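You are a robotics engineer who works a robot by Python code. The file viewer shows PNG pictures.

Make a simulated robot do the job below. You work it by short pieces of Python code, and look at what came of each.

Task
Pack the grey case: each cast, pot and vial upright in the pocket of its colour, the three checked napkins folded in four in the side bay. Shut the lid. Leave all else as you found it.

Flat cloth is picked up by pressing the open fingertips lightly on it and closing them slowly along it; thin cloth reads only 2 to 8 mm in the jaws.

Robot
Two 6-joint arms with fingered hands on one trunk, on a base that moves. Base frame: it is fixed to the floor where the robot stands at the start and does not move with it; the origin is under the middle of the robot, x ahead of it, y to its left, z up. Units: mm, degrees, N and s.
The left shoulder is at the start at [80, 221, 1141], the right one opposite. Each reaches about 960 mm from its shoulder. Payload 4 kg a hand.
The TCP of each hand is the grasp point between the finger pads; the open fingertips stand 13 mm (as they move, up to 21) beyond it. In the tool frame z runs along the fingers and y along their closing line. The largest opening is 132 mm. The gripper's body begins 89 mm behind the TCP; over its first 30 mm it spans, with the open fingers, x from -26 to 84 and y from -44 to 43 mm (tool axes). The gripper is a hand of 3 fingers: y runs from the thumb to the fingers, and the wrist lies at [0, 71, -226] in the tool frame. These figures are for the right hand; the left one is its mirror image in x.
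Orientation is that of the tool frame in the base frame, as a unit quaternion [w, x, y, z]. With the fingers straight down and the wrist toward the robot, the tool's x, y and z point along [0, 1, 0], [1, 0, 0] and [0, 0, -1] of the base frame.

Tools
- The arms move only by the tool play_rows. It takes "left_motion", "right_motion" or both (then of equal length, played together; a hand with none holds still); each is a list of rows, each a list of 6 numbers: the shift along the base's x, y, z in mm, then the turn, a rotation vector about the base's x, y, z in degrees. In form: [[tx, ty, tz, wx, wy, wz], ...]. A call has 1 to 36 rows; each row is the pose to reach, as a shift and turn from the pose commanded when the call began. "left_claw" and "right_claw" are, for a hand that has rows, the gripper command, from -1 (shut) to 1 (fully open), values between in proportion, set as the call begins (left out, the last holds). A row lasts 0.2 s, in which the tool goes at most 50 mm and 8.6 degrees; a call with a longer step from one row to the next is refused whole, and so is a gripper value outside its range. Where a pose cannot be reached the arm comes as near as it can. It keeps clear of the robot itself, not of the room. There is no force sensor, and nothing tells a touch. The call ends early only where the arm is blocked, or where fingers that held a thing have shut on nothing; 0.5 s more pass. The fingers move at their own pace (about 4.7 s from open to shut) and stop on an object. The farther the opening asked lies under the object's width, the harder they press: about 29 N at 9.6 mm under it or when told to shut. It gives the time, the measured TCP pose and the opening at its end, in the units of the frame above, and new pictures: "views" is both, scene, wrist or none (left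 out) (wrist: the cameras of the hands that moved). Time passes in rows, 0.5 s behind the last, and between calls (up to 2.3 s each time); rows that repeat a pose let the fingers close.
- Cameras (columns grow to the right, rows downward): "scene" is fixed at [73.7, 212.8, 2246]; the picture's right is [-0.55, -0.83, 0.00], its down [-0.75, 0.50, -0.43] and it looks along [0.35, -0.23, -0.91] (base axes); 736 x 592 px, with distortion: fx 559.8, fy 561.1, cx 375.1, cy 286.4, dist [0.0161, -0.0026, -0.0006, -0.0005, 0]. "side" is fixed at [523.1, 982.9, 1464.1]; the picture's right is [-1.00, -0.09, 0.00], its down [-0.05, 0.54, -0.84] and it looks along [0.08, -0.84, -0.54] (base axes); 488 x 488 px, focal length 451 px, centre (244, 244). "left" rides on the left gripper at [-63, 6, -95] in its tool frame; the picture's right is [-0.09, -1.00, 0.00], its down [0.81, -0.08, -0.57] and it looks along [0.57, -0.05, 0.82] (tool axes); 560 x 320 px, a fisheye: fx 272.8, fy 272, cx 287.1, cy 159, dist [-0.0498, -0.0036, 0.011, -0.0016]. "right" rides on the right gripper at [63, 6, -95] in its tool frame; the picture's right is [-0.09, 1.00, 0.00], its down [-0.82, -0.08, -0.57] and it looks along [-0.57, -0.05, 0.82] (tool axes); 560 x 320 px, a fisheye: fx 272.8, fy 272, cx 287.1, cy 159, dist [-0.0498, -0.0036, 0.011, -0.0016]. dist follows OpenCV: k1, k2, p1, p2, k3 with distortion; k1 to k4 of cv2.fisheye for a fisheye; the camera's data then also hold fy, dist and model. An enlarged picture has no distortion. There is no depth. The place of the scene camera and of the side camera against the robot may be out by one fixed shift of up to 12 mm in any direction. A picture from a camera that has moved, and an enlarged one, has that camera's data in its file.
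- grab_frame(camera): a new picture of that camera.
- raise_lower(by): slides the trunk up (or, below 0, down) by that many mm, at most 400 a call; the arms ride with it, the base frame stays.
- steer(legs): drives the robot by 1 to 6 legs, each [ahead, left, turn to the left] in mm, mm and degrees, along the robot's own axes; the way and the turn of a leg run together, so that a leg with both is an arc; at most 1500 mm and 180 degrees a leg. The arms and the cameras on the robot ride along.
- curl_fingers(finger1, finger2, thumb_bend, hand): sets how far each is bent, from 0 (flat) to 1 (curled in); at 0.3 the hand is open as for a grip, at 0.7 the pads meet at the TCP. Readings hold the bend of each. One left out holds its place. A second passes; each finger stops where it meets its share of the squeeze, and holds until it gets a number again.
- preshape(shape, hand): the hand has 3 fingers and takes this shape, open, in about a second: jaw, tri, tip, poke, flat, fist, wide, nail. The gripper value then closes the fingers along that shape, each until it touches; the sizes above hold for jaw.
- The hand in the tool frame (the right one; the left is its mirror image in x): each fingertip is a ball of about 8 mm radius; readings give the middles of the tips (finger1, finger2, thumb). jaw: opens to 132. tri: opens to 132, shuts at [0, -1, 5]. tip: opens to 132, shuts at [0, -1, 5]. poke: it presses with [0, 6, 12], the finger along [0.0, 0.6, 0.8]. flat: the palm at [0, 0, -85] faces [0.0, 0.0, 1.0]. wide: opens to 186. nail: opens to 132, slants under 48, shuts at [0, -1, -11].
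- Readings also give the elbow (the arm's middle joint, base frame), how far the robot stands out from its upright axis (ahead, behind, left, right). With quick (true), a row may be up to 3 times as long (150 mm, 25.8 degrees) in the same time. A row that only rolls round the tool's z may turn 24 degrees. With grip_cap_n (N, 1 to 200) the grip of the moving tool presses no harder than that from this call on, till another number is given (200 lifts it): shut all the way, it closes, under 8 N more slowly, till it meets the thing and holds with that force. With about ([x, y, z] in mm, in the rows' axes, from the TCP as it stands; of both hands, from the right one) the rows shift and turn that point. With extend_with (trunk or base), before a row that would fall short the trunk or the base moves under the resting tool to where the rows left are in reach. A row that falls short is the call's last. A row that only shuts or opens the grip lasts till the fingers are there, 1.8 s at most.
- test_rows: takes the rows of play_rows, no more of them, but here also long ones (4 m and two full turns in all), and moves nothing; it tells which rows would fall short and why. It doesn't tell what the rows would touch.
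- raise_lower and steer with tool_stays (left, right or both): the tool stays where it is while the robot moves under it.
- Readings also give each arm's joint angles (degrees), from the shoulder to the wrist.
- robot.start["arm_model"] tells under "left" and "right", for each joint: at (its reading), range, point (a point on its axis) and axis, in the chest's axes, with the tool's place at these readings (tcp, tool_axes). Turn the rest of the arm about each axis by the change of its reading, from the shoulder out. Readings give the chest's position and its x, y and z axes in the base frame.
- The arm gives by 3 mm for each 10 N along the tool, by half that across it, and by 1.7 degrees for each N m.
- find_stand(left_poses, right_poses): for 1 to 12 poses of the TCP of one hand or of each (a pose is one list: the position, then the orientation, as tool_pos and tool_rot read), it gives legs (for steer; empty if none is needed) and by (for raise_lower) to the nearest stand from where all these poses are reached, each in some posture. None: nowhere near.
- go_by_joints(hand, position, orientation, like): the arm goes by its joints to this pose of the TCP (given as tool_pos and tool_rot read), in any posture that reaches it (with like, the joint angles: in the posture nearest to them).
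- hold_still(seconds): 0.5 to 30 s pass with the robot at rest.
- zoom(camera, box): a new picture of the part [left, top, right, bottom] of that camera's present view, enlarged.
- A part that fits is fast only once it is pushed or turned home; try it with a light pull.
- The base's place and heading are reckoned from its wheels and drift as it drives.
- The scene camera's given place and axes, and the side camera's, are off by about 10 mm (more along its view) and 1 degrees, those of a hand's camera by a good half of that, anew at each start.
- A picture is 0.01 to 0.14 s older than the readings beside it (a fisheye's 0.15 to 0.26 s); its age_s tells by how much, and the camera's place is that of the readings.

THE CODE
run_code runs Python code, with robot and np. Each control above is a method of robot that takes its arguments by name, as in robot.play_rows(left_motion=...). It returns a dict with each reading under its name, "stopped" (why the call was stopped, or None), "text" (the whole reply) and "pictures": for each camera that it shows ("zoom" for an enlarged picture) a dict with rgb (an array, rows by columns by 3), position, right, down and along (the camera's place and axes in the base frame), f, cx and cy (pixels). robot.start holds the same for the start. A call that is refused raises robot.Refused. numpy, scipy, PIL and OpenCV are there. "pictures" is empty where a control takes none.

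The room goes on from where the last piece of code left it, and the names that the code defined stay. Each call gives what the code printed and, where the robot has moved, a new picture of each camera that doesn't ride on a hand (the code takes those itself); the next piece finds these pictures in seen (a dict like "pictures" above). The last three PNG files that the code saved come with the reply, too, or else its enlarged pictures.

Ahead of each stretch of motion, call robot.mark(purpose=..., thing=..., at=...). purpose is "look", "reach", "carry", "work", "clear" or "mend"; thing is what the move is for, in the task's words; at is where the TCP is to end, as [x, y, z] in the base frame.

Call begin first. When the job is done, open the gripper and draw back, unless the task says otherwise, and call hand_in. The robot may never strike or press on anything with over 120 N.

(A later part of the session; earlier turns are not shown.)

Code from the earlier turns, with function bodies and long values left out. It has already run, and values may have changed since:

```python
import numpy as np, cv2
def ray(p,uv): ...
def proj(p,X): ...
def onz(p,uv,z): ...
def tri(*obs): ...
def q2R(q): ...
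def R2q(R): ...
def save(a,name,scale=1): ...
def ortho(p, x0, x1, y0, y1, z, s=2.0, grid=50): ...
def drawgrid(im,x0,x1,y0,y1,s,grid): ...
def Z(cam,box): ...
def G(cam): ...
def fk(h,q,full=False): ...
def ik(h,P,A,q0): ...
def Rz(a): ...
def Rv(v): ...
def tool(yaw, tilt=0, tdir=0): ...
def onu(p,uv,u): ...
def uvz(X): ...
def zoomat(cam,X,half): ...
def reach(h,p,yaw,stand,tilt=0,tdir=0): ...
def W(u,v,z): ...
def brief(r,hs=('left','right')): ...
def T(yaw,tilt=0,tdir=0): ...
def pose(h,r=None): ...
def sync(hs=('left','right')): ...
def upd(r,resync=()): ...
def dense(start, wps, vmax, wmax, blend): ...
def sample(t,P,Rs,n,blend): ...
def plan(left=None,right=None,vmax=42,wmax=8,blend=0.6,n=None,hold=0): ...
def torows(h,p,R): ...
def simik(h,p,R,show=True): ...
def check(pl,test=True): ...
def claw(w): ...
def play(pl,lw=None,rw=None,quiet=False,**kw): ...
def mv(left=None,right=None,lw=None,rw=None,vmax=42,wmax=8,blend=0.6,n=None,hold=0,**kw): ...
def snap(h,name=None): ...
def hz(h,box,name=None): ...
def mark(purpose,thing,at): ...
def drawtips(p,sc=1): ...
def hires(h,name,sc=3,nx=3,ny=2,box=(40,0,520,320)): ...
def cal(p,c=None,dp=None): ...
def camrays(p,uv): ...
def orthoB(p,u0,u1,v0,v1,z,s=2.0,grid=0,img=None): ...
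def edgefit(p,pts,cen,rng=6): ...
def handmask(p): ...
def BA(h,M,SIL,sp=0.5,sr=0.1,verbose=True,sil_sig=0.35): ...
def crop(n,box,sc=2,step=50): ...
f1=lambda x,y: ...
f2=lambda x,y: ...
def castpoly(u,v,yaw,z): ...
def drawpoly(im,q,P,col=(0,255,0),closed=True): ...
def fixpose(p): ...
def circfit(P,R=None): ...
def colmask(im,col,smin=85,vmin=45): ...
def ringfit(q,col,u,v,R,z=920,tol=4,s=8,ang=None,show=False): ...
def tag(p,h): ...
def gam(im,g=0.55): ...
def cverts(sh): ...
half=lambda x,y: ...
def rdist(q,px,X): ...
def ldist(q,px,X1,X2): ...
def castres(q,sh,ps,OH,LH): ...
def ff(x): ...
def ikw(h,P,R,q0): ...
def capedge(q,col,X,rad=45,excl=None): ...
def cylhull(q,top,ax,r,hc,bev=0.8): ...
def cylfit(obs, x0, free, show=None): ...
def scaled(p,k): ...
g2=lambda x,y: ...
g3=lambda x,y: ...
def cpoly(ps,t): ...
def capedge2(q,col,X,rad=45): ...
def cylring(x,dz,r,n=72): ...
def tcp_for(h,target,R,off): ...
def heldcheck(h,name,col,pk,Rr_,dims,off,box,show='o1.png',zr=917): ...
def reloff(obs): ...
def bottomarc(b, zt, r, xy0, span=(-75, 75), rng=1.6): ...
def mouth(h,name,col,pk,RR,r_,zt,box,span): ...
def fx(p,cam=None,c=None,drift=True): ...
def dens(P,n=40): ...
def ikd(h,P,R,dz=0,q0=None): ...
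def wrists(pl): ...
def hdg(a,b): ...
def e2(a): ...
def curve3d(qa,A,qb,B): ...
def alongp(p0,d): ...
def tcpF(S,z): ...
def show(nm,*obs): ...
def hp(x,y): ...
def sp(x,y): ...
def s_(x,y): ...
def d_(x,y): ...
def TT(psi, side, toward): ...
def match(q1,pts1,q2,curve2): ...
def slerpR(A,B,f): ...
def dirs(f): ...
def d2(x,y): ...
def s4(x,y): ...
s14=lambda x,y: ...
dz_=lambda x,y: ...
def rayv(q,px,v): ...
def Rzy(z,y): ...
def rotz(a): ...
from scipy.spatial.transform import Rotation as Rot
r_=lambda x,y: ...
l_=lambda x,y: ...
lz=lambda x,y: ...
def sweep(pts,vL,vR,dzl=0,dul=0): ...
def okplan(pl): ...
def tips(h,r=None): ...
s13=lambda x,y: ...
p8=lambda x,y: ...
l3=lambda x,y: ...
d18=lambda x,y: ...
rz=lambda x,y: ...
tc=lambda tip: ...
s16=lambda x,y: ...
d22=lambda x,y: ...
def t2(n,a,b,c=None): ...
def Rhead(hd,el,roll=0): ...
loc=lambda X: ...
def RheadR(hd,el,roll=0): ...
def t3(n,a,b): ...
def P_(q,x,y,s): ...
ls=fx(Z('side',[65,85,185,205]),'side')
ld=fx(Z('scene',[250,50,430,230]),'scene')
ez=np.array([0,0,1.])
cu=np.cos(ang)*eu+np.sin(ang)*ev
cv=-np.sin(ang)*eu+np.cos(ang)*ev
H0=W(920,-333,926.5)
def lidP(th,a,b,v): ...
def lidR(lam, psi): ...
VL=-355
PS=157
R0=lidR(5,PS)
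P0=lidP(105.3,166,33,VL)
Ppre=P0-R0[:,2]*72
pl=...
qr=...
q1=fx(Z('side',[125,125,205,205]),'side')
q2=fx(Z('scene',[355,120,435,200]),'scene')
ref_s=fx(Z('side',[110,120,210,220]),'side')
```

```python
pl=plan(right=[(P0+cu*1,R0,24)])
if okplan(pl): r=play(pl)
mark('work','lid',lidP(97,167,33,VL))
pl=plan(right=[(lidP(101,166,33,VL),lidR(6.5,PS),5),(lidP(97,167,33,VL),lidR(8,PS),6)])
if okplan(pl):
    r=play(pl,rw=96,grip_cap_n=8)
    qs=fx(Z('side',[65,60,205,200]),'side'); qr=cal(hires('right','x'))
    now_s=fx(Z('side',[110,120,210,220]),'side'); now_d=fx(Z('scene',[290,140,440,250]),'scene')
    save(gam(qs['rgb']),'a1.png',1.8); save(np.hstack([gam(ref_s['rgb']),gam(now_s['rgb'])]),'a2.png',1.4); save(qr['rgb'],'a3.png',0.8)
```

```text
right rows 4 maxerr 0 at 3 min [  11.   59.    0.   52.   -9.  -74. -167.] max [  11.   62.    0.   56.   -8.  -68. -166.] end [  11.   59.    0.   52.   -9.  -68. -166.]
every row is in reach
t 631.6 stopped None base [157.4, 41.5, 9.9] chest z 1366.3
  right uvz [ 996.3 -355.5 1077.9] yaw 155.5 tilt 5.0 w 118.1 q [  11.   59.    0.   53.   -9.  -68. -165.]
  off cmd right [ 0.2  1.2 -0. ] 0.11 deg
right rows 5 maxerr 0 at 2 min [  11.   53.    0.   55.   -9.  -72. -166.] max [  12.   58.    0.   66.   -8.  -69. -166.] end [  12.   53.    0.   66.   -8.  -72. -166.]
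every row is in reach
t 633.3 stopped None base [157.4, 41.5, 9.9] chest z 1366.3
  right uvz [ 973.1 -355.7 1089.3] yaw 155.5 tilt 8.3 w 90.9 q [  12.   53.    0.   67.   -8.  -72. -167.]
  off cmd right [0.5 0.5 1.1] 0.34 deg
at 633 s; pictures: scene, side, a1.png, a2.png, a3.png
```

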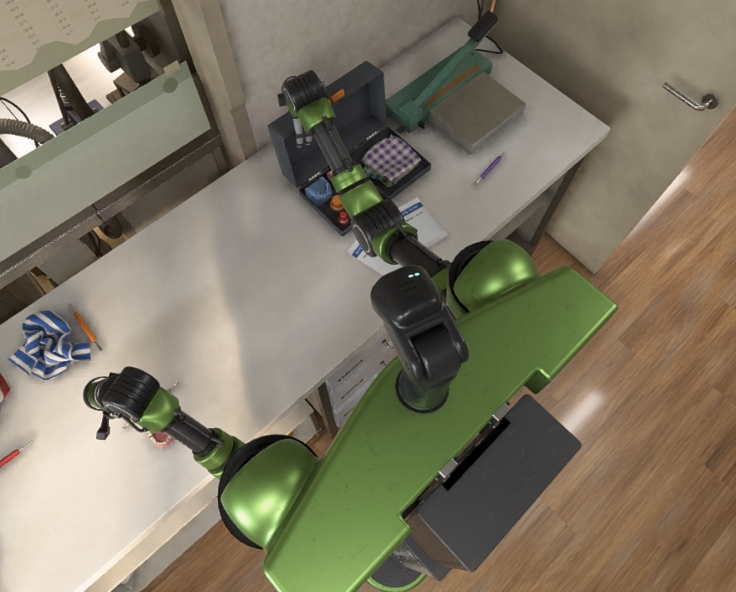

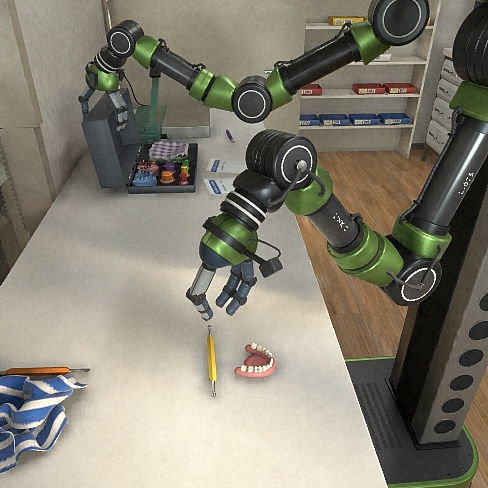

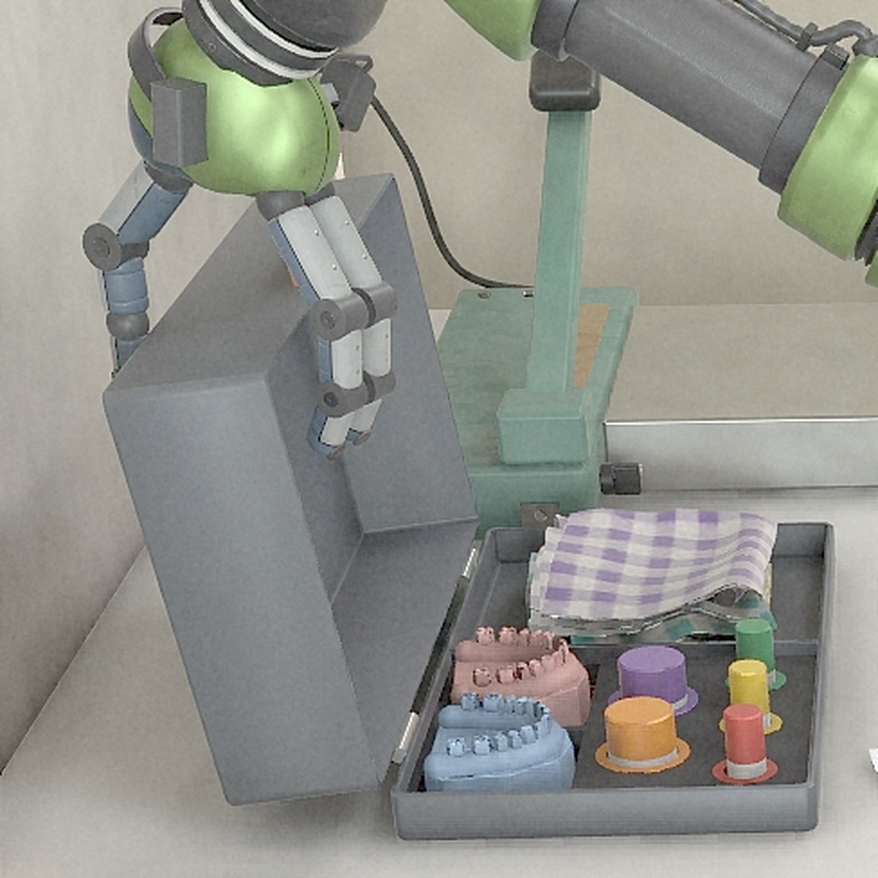

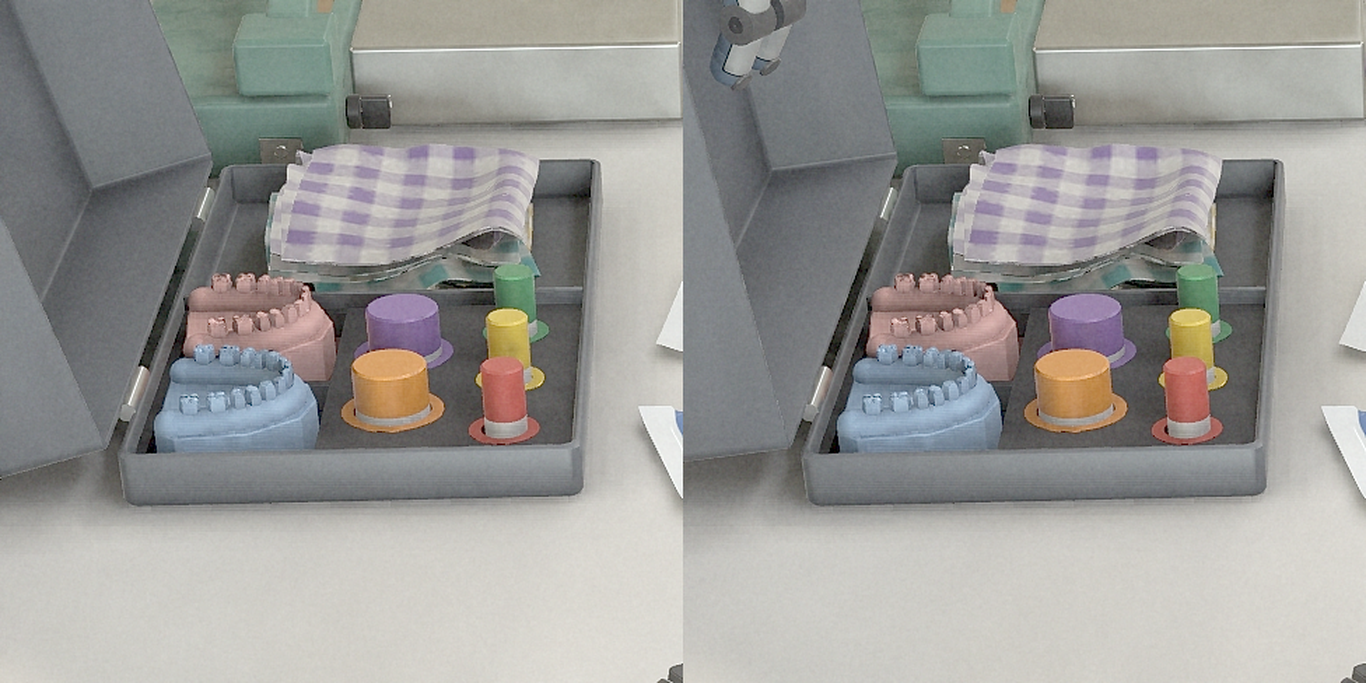

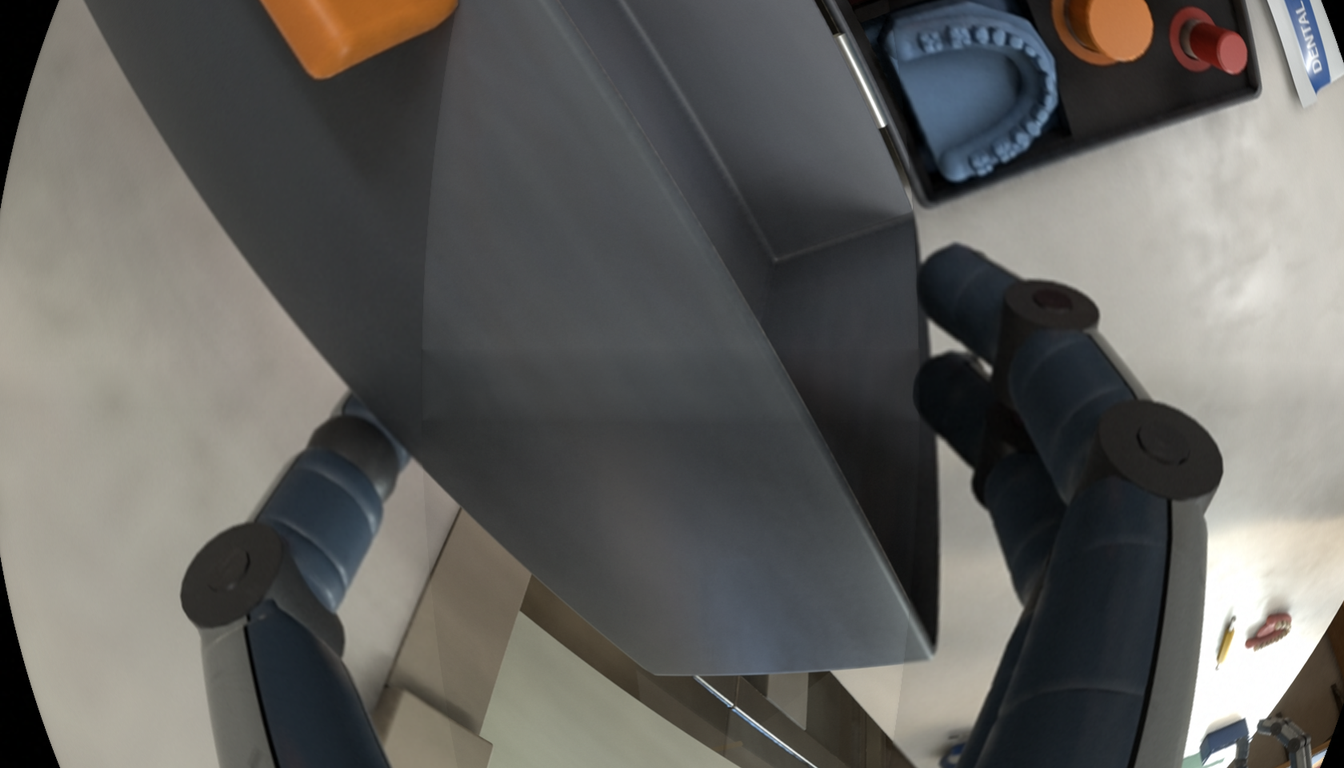

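```python
print(tips('right'))
def lam_of(th): return float(np.interp(th,[13,22,35,50,65,80,97],[61,56,48,38,28,18,8]))
def a_of(th): return float(np.interp(th,[13,35,65,97],[173,174,172,167]))
def arc(ths,sp=16,b=33): return [(lidP(t,a_of(t),b,VL),lidR(lam_of(t),PS),sp) for t in ths]
mark('work','lid',lidP(50,a_of(50),33,VL))
pl=plan(right=arc([90,82,74,66,58,50]))
if okplan(pl):
    r=play(pl)
    print(tips('right'))
    qs=fx(Z('side',[85,70,225,210]),'side'); qr=cal(hires('right','x'))
    save(gam(qs['rgb']),'a1.png',1.8); save(qr['rgb'],'a3.png',0.8)
```

```text
[[ 924.6 -346.8 1075.5]
 [ 933.2 -324.2 1077.2]
 [1021.9 -377.9 1091.5]]
right rows 9 maxerr 0 at 8 min [  12.   15.    0.   75.   -7.  -74. -167.] max [  17.   49.    0.  118.    0.  -56. -166.] end [  17.   15.    0.  118.    0.  -56. -166.]
every row is in reach
t 635.8 stopped None base [157.4, 41.5, 9.9] chest z 1366.3
  right uvz [ 833.6 -352.1 1080.3] yaw 150.6 tilt 38.1 w 97.0 q [  17.   15.    0.  118.    0.  -56. -166.]
  off cmd right [-0.   0.9  0.1] 0.27 deg
[[ 792.7 -340.9 1041.7]
 [ 800.4 -318.4 1047.2]
 [ 877.5 -374.8 1108.7]]
at 636 s; pictures: scene, side, a1.png, a3.png
```

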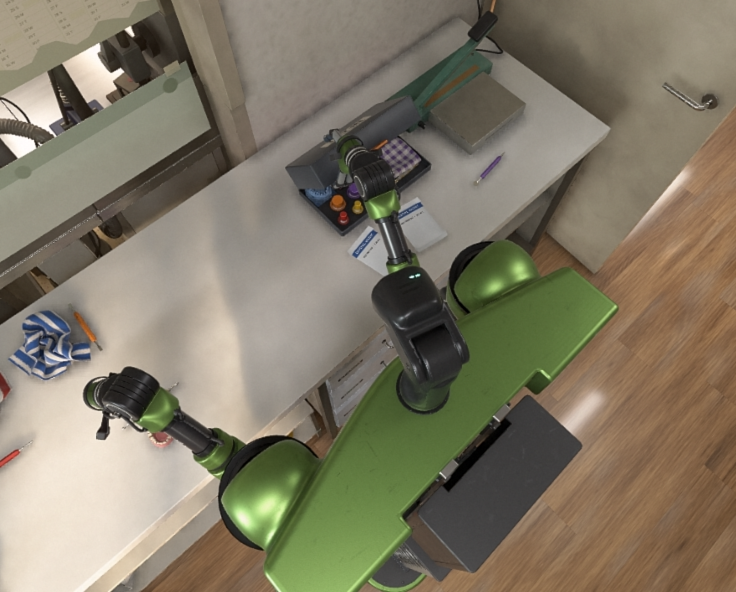

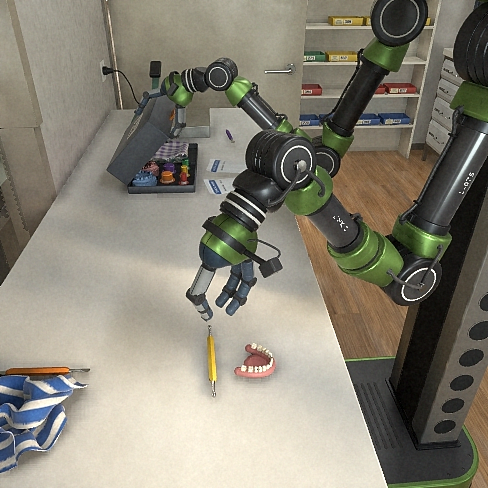

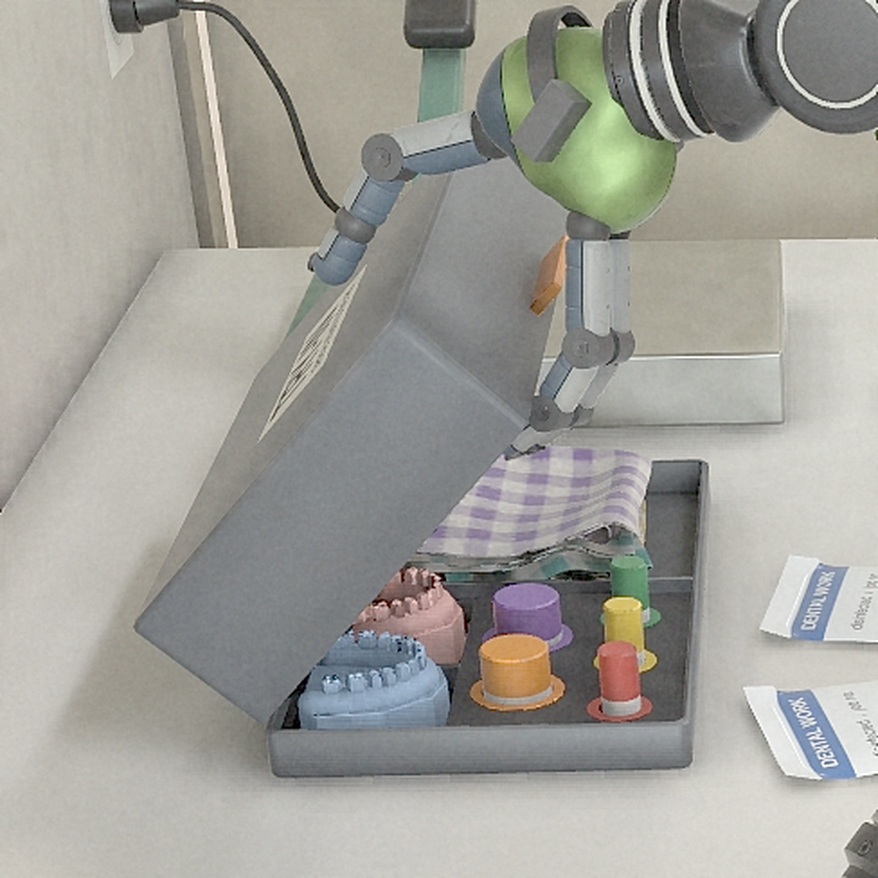

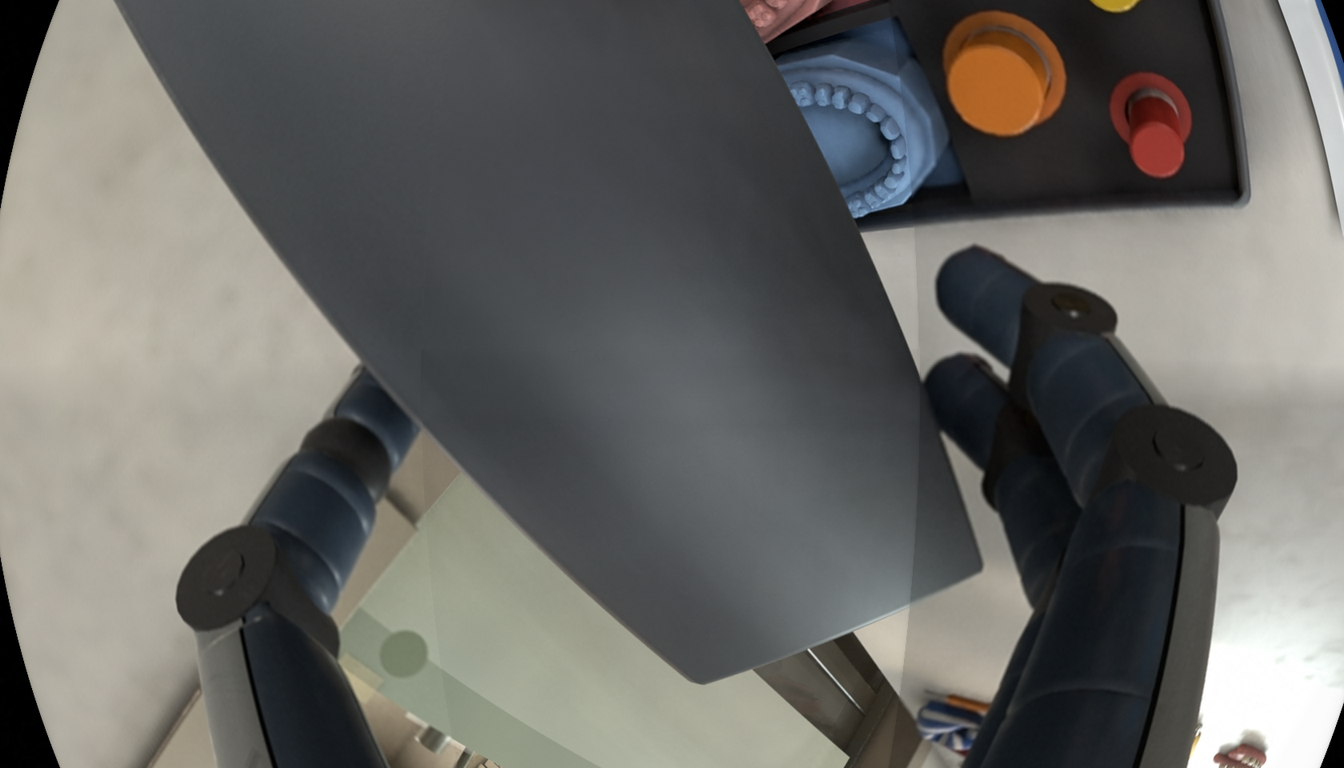

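```python
def lidang(X,a,b):
    d=X-H0; x=-d@cu; z=d[2]
    return np.degrees(np.arctan2(z,x)-np.arctan2(b,a)), np.hypot(x,z)
def inlid(P,th):
    t=np.radians(th); A=-np.cos(t)*cu+np.sin(t)*ez; B=np.sin(t)*cu+np.cos(t)*ez; d=P-H0
    return np.array([d@A,d@B,d@cv-333])
Xr,e1=tri(P_(qs,530,425,1.8),P_(qr,982,570,.8)); Xb,e2_=tri(P_(qs,398,322,1.8),P_(qr,702,683,.8))
print(uvz(Xr).round(1),e1,uvz(Xb).round(1),e2_, lidang(Xr,191,0), lidang(Xb,191,67))
th=lidang(Xr,191,0)[0]
print([inlid(W(*t),th).round(1) for t in tips('right')])
```

```text
[ 791.4 -288.5 1066.4] [4.61841092083904, 4.618410920838761] [ 839.9 -293.6 1111. ] [2.9520004054702134, 2.9520004054697204] (np.float64(47.18093514664191), np.float64(190.67842115646192)) (np.float64(46.95963933227247), np.float64(201.4585018636649))
[array([ 170.9,  -14.9, -343.8]), array([ 170. ,   -5.9, -321.1]), array([ 161.9,   93.4, -375.8])]
at 636 s; pictures: none, as the robot has not moved
```

```python
red=uvz(tri(P_(qs,619,651,1.8),P_(qr,1157,152,.8))[0]); print('red top',red.round(1))
print('yellow',uvz(onz(qs,(623/1.8,605/1.8),red[2])).round(1), 'red edges',uvz(onz(qs,(600/1.8,651/1.8),red[2])).round(1),uvz(onz(qs,(638/1.8,651/1.8),red[2])).round(1))
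print('base front-left corner',uvz(onz(qs,(693/1.8,722/1.8),925)).round(1), uvz(onz(qr,(1250/.8,200/.8),925)).round(1))
Pn,Rn=pose('right')
tl=[Rn.T@(W(*t)-Pn) for t in tips('right')]; print(np.round(tl,1))
def by_f2(th,a,b,lam,psi,v=-321):
    R=lidR(lam,psi); return lidP(th,a,b,v)-R@tl[1],R
seq=[(40,171,-6,44,157),(32,173,-6.5,50,157),(24,177,-7,55,157),(17,183,-7.5,58,158),(12,189,-8,60,159),(9,191,-8,60,159)]
for s in seq:
    P,R=by_f2(*s); q,e=ikd('right',P,R)
    print(s,uvz(P).round(),[uvz(P+R@t).round() for t in tl],np.round(q),round(e,1), 'wrist',uvz(P+R@np.array([0,71,-226])).round(),'pip',uvz(P+R@np.array([12,75,-45])).round())
```

```text
red top [ 760.2 -318.7  946. ]
yellow [ 759. -373.  946.] red edges [ 767.8 -319.3  946. ] [ 750.4 -317.9  946. ]
base front-left corner [ 726.  -284.2  925. ] [ 729.7 -289.4  925. ]
[[ 12.3  55.8   5. ]
 [-12.1  56.2   5.1]
 [ -0.3 -56.8   5.1]]
(40, 171, -6, 44, 157) [ 815. -352. 1068.] [array([ 778., -340., 1026.]), array([ 785., -318., 1032.]), array([ 856., -375., 1101.])] [  18.    8.    0.  121.    2.  -47. -166.] 0.0 wrist [ 612. -319. 1185.] pip [ 731. -332. 1049.]
(32, 173, -6.5, 50, 157) [ 796. -351. 1052.] [array([ 764., -340., 1006.]), array([ 770., -318., 1013.]), array([ 833., -374., 1089.])] [  20.    1.    0.  122.    6.  -35. -167.] 0.0 wrist [ 581. -319. 1147.] pip [ 714. -331. 1024.]
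(24, 177, -7, 55, 157) [ 778. -351. 1033.] [array([ 750., -340.,  985.]), array([ 756., -317.,  992.]), array([ 812., -374., 1074.])] [  21.   -5.    0.  122.   11.  -25. -171.] 0.0 wrist [ 556. -318. 1110.] pip [ 699. -331.  999.]
(17, 183, -7.5, 58, 158) [ 763. -350. 1016.] [array([ 738., -340.,  965.]), array([ 743., -317.,  973.]), array([ 795., -371., 1058.])] [  21.   -9.    0.  121.   12.  -17. -172.] 8.5 wrist [ 537. -318. 1080.] pip [ 686. -331.  977.]
(12, 189, -8, 60, 159) [ 753. -349. 1002.] [array([ 729., -340.,  951.]), array([ 734., -317.,  958.]), array([ 783., -369., 1046.])] [  20.  -12.    0.  120.   11.  -11. -172.] 15.4 wrist [ 525. -318. 1058.] pip [ 677. -331.  960.]
(9, 191, -8, 60, 159) [ 749. -349.  993.] [array([ 726., -340.,  941.]), array([ 730., -317.,  948.]), array([ 780., -369., 1036.])] [  20.  -13.    0.  119.   11.   -9. -172.] 16.8 wrist [ 521. -318. 1048.] pip [ 674. -331.  951.]
at 636 s; pictures: none, as the robot has not moved
```

```python
tl=[np.array([12.3,59.3,5.]),np.array([-12.1,59.7,5.]),np.array([-0.3,-60.3,5.])]
seq=[(40,171,-6,44,156.5,16),(32,173,-6.5,49,156,15),(24,177,-7,53,155,14),(17,182,-7.5,56,154.5,11),(12,187,-8,57,154.5,8),(8.8,190,-8,57,154.5,5)]
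wp=[]
for s in seq:
    P,R=by_f2(*s[:5]); wp.append((P,R,s[5]))
Pe,Re=wp[-1][:2]
wp+=[(Pe-cu*8-ez*3,Re,3),(Pe-cu*20-ez*3,Re,5),(Pe-cu*34+ez*8,Re,9)]
for P,R,s in wp:
    q,e=ikd('right',P,R); print(uvz(P).round(),[uvz(P+R@t).round() for t in tl],np.round(q),round(e,1))
pl=plan(right=wp,blend=0.4); print(okplan(pl))
```

```text
[ 817. -354. 1070.] [array([ 778., -340., 1025.]), array([ 785., -318., 1032.]), array([ 860., -378., 1105.])] [  18.    9.    0.  120.    2.  -47. -165.] 0.0
[ 798. -354. 1053.] [array([ 763., -340., 1005.]), array([ 770., -318., 1013.]), array([ 838., -379., 1092.])] [  20.    2.    0.  122.    4.  -37. -166.] 0.0
[ 780. -354. 1034.] [array([ 749., -339.,  984.]), array([ 756., -317.,  992.]), array([ 817., -380., 1075.])] [  21.   -3.    0.  122.    7.  -28. -166.] 0.0
[ 766. -354. 1016.] [array([ 738., -339.,  964.]), array([ 744., -317.,  973.]), array([ 800., -381., 1058.])] [  22.   -8.    0.  121.   11.  -20. -170.] 0.0
[ 757. -354. 1001.] [array([ 730., -339.,  949.]), array([ 736., -317.,  958.]), array([ 791., -380., 1044.])] [  22.  -10.    0.  120.   14.  -16. -172.] 1.9
[ 753. -354.  991.] [array([ 725., -339.,  939.]), array([ 731., -317.,  948.]), array([ 786., -380., 1034.])] [  22.  -11.    0.  119.   14.  -15. -172.] 3.8
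[ 745. -354.  988.] [array([ 717., -339.,  936.]), array([ 723., -317.,  945.]), array([ 778., -380., 1031.])] [  22.  -12.    0.  120.   14.  -14. -172.] 5.6
[ 733. -353.  988.] [array([ 705., -338.,  936.]), array([ 711., -316.,  945.]), array([ 766., -380., 1031.])] [  23.  -14.    0.  121.   14.  -14. -172.] 7.8
[ 719. -353.  999.] [array([ 691., -338.,  947.]), array([ 697., -316.,  956.]), array([ 752., -380., 1042.])] [  23.  -16.    0.  125.   14.  -16. -172.] 9.3
right rows 19 maxerr 9 at 18 min [  18.  -16.    0.  119.    2.  -49. -172.] max [  23.   10.    0.  125.   14.  -14. -165.] end [  23.  -16.    0.  125.   14.  -16. -172.]
right hand would fall short: row 16, 17, 18, 19 (row 16: joint 6 at its end (1 is at the shoulder); short by 6.0 mm and 1.0 degrees; another posture of the arm reaches the last pose; with extend_with the robot looks for a place from which the rows are in reach)
False
at 636 s; pictures: scene, side
```

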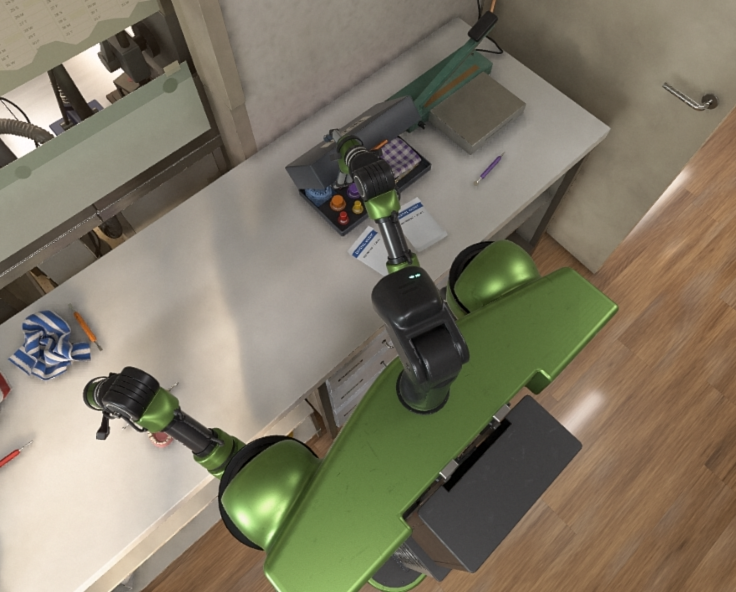

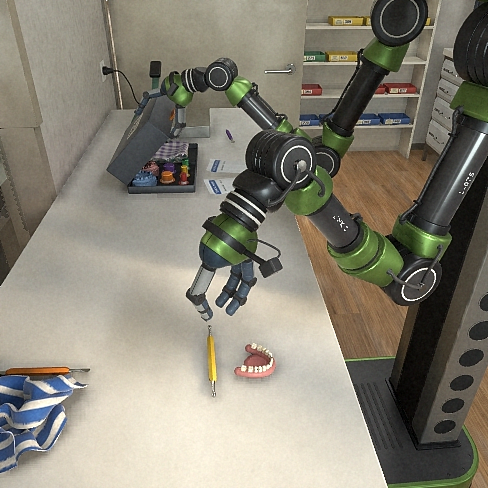

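```python
def Rg(gm): return Rot.from_rotvec([0,0,np.radians(gm)]).as_matrix()
def by_f2(th,a,b,lam,psi,gm=0,v=-321):
    R=Rg(gm)@lidR(lam,psi); return lidP(th,a,b,v)-R@tl[1],R
for gm in (0,-4,-8,-12):
    for psi in (150,155,160,165):
        P,R=by_f2(8.8,190,-8,56,psi,gm); o=[]
        for d in (0,20):
            q,e=ikd('right',P-cu*d,R); o.append(str(np.round(q[4:]))+' %.1f'%e)
        print(gm,psi,[uvz(P+R@t).round() for t in tl],o)
```

```text
0 150 [array([ 724., -338.,  938.]), array([ 731., -317.,  948.]), array([ 785., -388., 1029.])] ['[   7.  -17. -162.] 0.0', '[  12.  -17. -167.] 0.0']
0 155 [array([ 725., -339.,  939.]), array([ 731., -317.,  948.]), array([ 788., -379., 1034.])] ['[  13.  -16. -172.] 3.9', '[  13.  -16. -172.] 7.5']
0 160 [array([ 726., -340.,  941.]), array([ 731., -317.,  948.]), array([ 791., -370., 1038.])] ['[   9.  -16. -172.] 15.9', '[   9.  -15. -172.] 19.1']
0 165 [array([ 727., -340.,  943.]), array([ 731., -317.,  948.]), array([ 793., -361., 1041.])] ['[   5.  -15. -172.] 27.7', '[   5.  -14. -172.] 30.5']
-4 150 [array([ 723., -337.,  938.]), array([ 731., -317.,  948.]), array([ 779., -392., 1029.])] ['[ -16.  -17. -141.] 0.0', '[ -12.  -16. -144.] 0.0']
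-4 155 [array([ 724., -338.,  939.]), array([ 731., -317.,  948.]), array([ 783., -383., 1034.])] ['[  -5.  -15. -155.] 0.0', '[  -0.  -15. -159.] 0.0']
-4 160 [array([ 725., -339.,  941.]), array([ 731., -317.,  948.]), array([ 787., -374., 1038.])] ['[   8.  -15. -171.] 0.0', '[   9.  -14. -172.] 2.5']
-4 165 [array([ 726., -340.,  943.]), array([ 731., -317.,  948.]), array([ 790., -365., 1041.])] ['[   5.  -14. -172.] 10.7', '[   5.  -14. -172.] 13.7']
-8 150 [array([ 721., -337.,  938.]), array([ 731., -317.,  948.]), array([ 774., -395., 1029.])] ['[ -35.  -20. -123.] 0.0', '[ -33.  -19. -125.] 0.0']
-8 155 [array([ 722., -338.,  939.]), array([ 731., -317.,  948.]), array([ 779., -387., 1034.])] ['[ -28.  -17. -133.] 0.0', '[ -25.  -16. -136.] 0.0']
-8 160 [array([ 723., -339.,  941.]), array([ 731., -317.,  948.]), array([ 783., -378., 1038.])] ['[ -18.  -15. -146.] 0.0', '[ -14.  -14. -150.] 0.0']
-8 165 [array([ 724., -340.,  943.]), array([ 731., -317.,  948.]), array([ 787., -369., 1041.])] ['[  -6.  -14. -162.] 0.0', '[  -1.  -13. -167.] 0.0']
-12 150 [array([ 720., -336.,  938.]), array([ 731., -317.,  948.]), array([ 769., -398., 1029.])] ['[ -49.  -24. -110.] 0.0', '[ -48.  -23. -111.] 0.0']
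-12 155 [array([ 721., -337.,  939.]), array([ 731., -317.,  948.]), array([ 774., -390., 1034.])] ['[ -45.  -21. -118.] 0.0', '[ -44.  -20. -118.] 0.0']
-12 160 [array([ 722., -338.,  941.]), array([ 731., -317.,  948.]), array([ 779., -381., 1038.])] ['[ -39.  -18. -127.] 0.0', '[ -37.  -17. -128.] 0.0']
-12 165 [array([ 723., -339.,  943.]), array([ 731., -317.,  948.]), array([ 783., -373., 1041.])] ['[ -30.  -16. -139.] 0.0', '[ -28.  -15. -141.] 0.0']
at 636 s; pictures: none, as the robot has not moved
```

```python
seq=[(40,171,-6,43,159,-2,16),(32,173,-6.5,48,162,-5,15),(24,177,-7,52,166,-8,14),(17,182,-7.5,55,169,-11,11),(11,187,-8,56,171,-13,8),(6.4,190,-8,56,171,-13,5)]
wp=[]
for s in seq:
    P,R=by_f2(*s[:6]); wp.append((P,R,s[6]))
Pe,Re=wp[-1][:2]
wp+=[(Pe-cu*7-ez*3,Re,3),(Pe-cu*19-ez*3,Re,5),(Pe-cu*34+ez*10,Re,9)]
for P,R,s in wp:
    q,e=ikd('right',P,R); print(uvz(P).round(),[uvz(P+R@t).round() for t in tl],np.round(q),round(e,1), uvz(P+R@np.array([12,75,-45])).round(), uvz(P+R@np.array([0,82,-110])).round())
pl=plan(right=wp,blend=0.4); print(okplan(pl))
```

```text
[ 818. -353. 1071.] [array([ 778., -340., 1026.]), array([ 785., -318., 1032.]), array([ 861., -376., 1105.])] [  18.    9.    0.  120.    0.  -48. -166.] 0.0 [ 734. -332. 1053.] [ 689. -316. 1099.]
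[ 798. -351. 1055.] [array([ 763., -340., 1007.]), array([ 770., -318., 1013.]), array([ 838., -374., 1095.])] [  17.    2.    0.  122.   -2.  -38. -165.] 0.0 [ 717. -330. 1030.] [ 668. -311. 1071.]
[ 781. -348. 1039.] [array([ 749., -340.,  988.]), array([ 756., -317.,  992.]), array([ 818., -369., 1082.])] [  17.   -4.    0.  123.   -4.  -28. -165.] 0.0 [ 701. -328. 1007.] [ 650. -306. 1044.]
[ 767. -346. 1022.] [array([ 737., -340.,  969.]), array([ 744., -317.,  973.]), array([ 801., -365., 1067.])] [  16.   -8.    0.  122.  -12.  -20. -160.] 0.0 [ 689. -326.  985.] [ 637. -301. 1019.]
[ 757. -344. 1004.] [array([ 727., -340.,  951.]), array([ 735., -317.,  954.]), array([ 791., -362., 1051.])] [  15.  -11.    0.  121.  -22.  -15. -152.] 0.0 [ 680. -325.  967.] [ 628. -298.  999.]
[ 752. -344.  990.] [array([ 723., -340.,  937.]), array([ 731., -317.,  940.]), array([ 786., -362., 1036.])] [  15.  -12.    0.  119.  -25.  -13. -148.] 0.0 [ 675. -325.  952.] [ 623. -298.  984.]
[ 745. -344.  987.] [array([ 716., -339.,  934.]), array([ 724., -317.,  937.]), array([ 779., -362., 1033.])] [  15.  -13.    0.  120.  -25.  -12. -148.] 0.0 [ 668. -324.  949.] [ 616. -298.  981.]
[ 733. -344.  987.] [array([ 704., -339.,  934.]), array([ 712., -316.,  937.]), array([ 767., -362., 1033.])] [  16.  -15.    0.  122.  -23.  -12. -150.] 0.0 [ 656. -324.  949.] [ 604. -298.  981.]
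[ 718. -343. 1000.] [array([ 689., -339.,  947.]), array([ 697., -316.,  950.]), array([ 752., -362., 1046.])] [  17.  -17.    0.  125.  -17.  -13. -156.] 0.0 [ 641. -324.  962.] [ 589. -297.  994.]
right rows 20 maxerr 0 at 19 min [  15.  -17.    0.  120.  -25.  -50. -166.] max [  17.   10.    0.  125.    0.  -12. -148.] end [  17.  -17.    0.  125.  -17.  -13. -156.]
every row is in reach
True
at 636 s; pictures: scene, side
```

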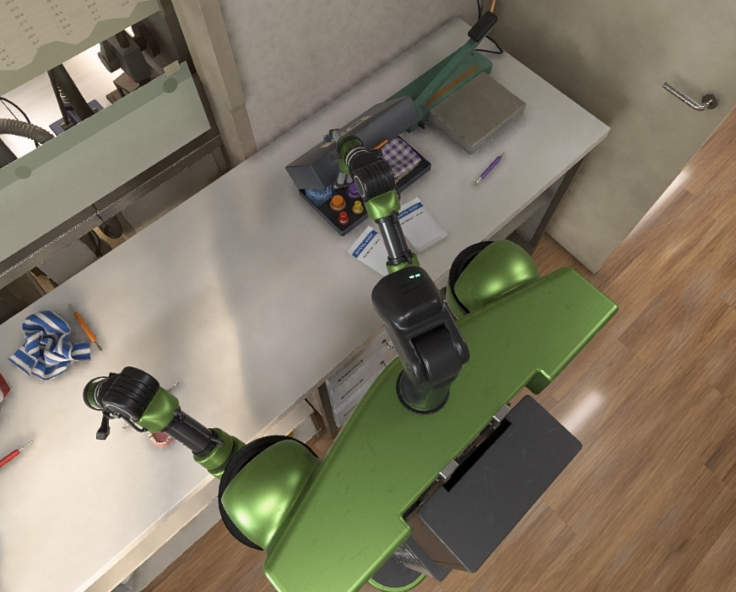

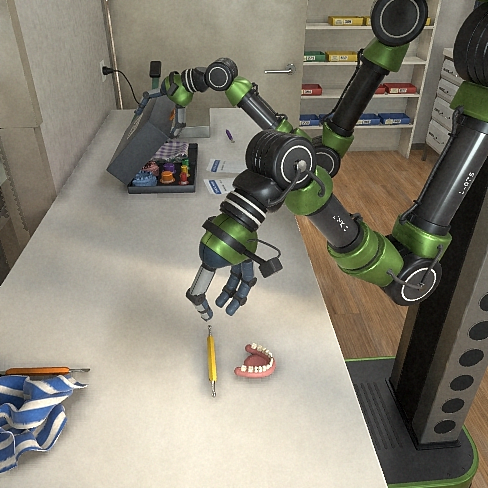

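```python
mark('work','lid',Pe)
pl=plan(right=wp[:5],blend=0.5)
if okplan(pl):
    r=play(pl,rw=104)
    print(tips('right'), r.get('right_elbow',None))
    qs=fx(Z('side',[115,110,225,220]),'side'); qr=cal(hires('right','x')); qd=fx(Z('scene',[290,110,440,260]),'scene')
    save(gam(qs['rgb']),'a1.png',1.8); save(gam(qd['rgb']),'a2.png',1.3); save(gam(qr['rgb']),'a3.png',0.8)
```

```text
right rows 10 maxerr 0 at 9 min [  15.  -11.    0.  120.  -22.  -50. -166.] max [  17.   11.    0.  123.    0.  -15. -152.] end [  15.  -11.    0.  121.  -22.  -15. -152.]
every row is in reach
t 639.0 stopped None base [157.4, 41.5, 9.9] chest z 1366.3
  right uvz [ 756.9 -343.6 1004.2] yaw 150.4 tilt 56.1 w 105.0 q [  15.  -11.    0.  121.  -22.  -15. -152.]
  off cmd right [ 0.   0.7 -0.2] 0.44 deg
[[ 726.6 -339.   950.2]
 [ 734.9 -316.1  952.8]
 [ 791.2 -361.9 1051.5]] [243.0, -157.0, 991.0]
at 639 s; pictures: scene, side, a1.png, a2.png, a3.png
```

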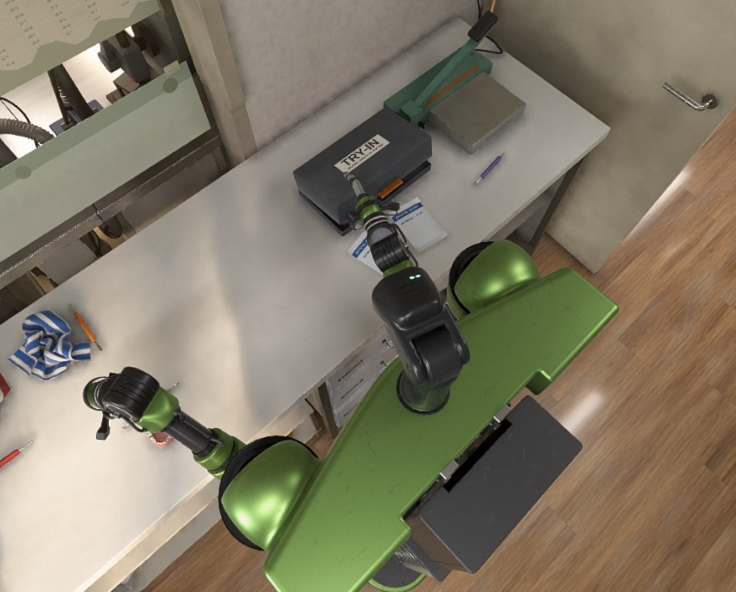

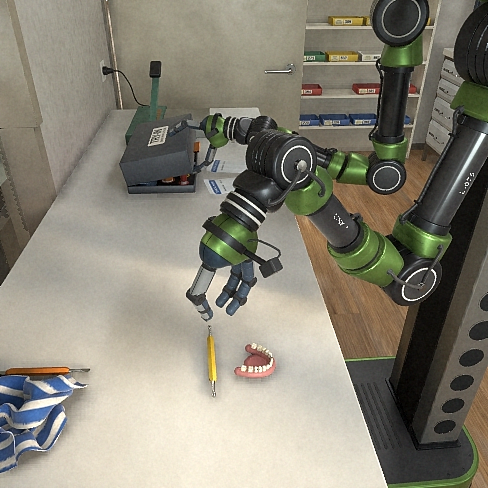

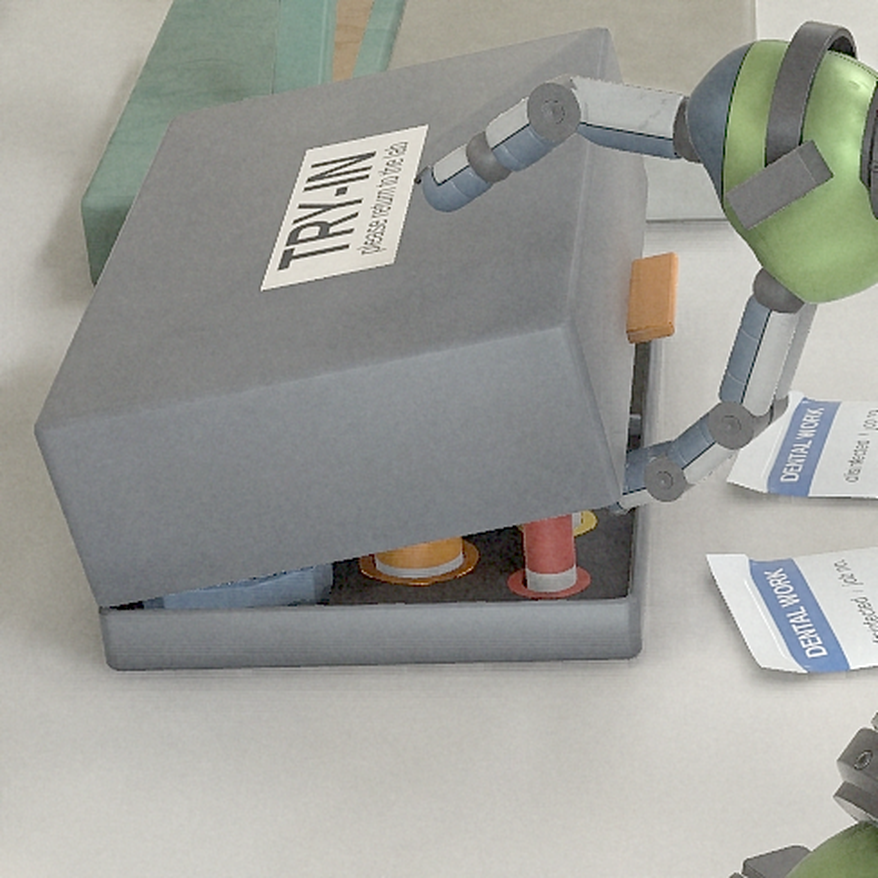

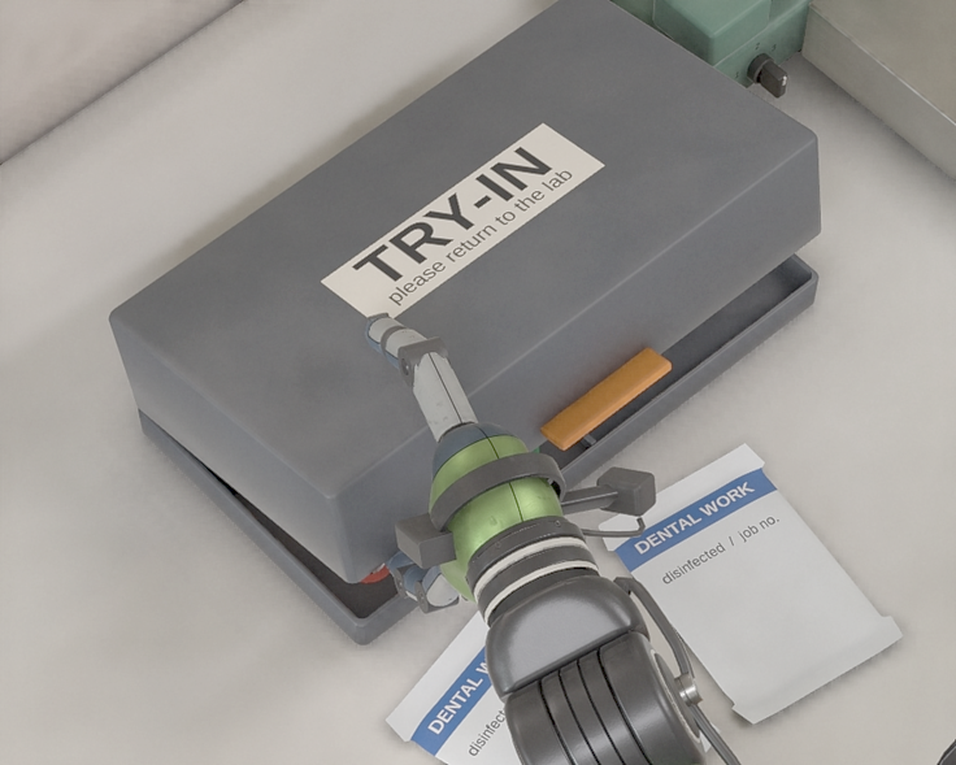

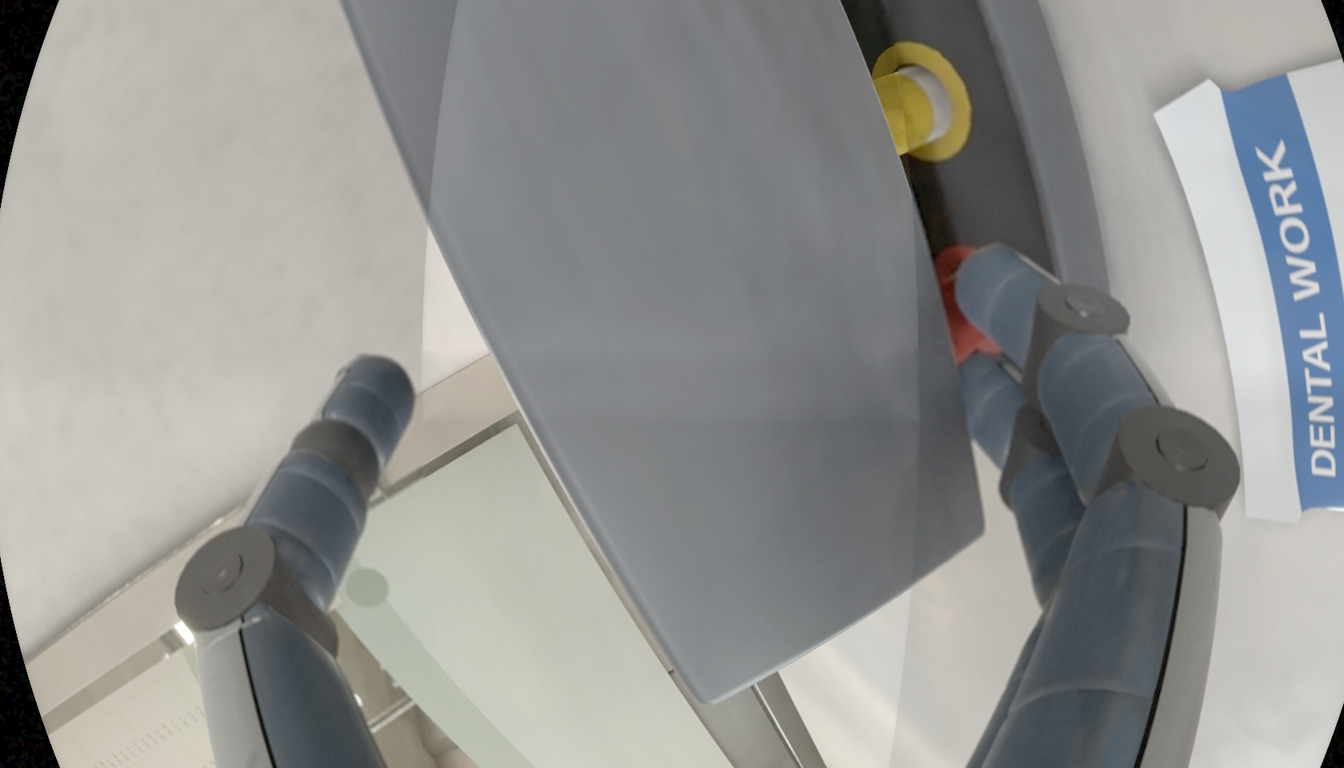

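```python
pl=plan(right=wp[5:],blend=0.4)
if okplan(pl):
    r=play(pl)
    print(tips('right'))
    qs=fx(Z('side',[115,110,225,220]),'side'); qr=cal(hires('right','x')); qd=fx(Z('scene',[290,110,440,260]),'scene')
    save(gam(qs['rgb']),'a1.png',1.8); save(gam(qd['rgb']),'a2.png',1.3); save(gam(qr['rgb']),'a3.png',0.8)
```

```text
right rows 11 maxerr 0 at 10 min [  15.  -17.    0.  119.  -25.  -15. -156.] max [  17.  -11.    0.  125.  -17.  -12. -148.] end [  17.  -17.    0.  125.  -17.  -13. -156.]
every row is in reach
t 641.7 stopped None base [157.4, 41.5, 9.9] chest z 1366.3
  right uvz [ 718.2 -343.1  999.5] yaw 150.3 tilt 56.1 w 104.6 q [  17.  -17.    0.  125.  -17.  -13. -157.]
  off cmd right [-0.1  0.3 -0.3] 0.32 deg
[[ 687.9 -338.4  945.5]
 [ 696.4 -315.4  949.1]
 [ 752.5 -361.4 1046.8]]
at 642 s; pictures: scene, side, a1.png, a2.png, a3.png
```

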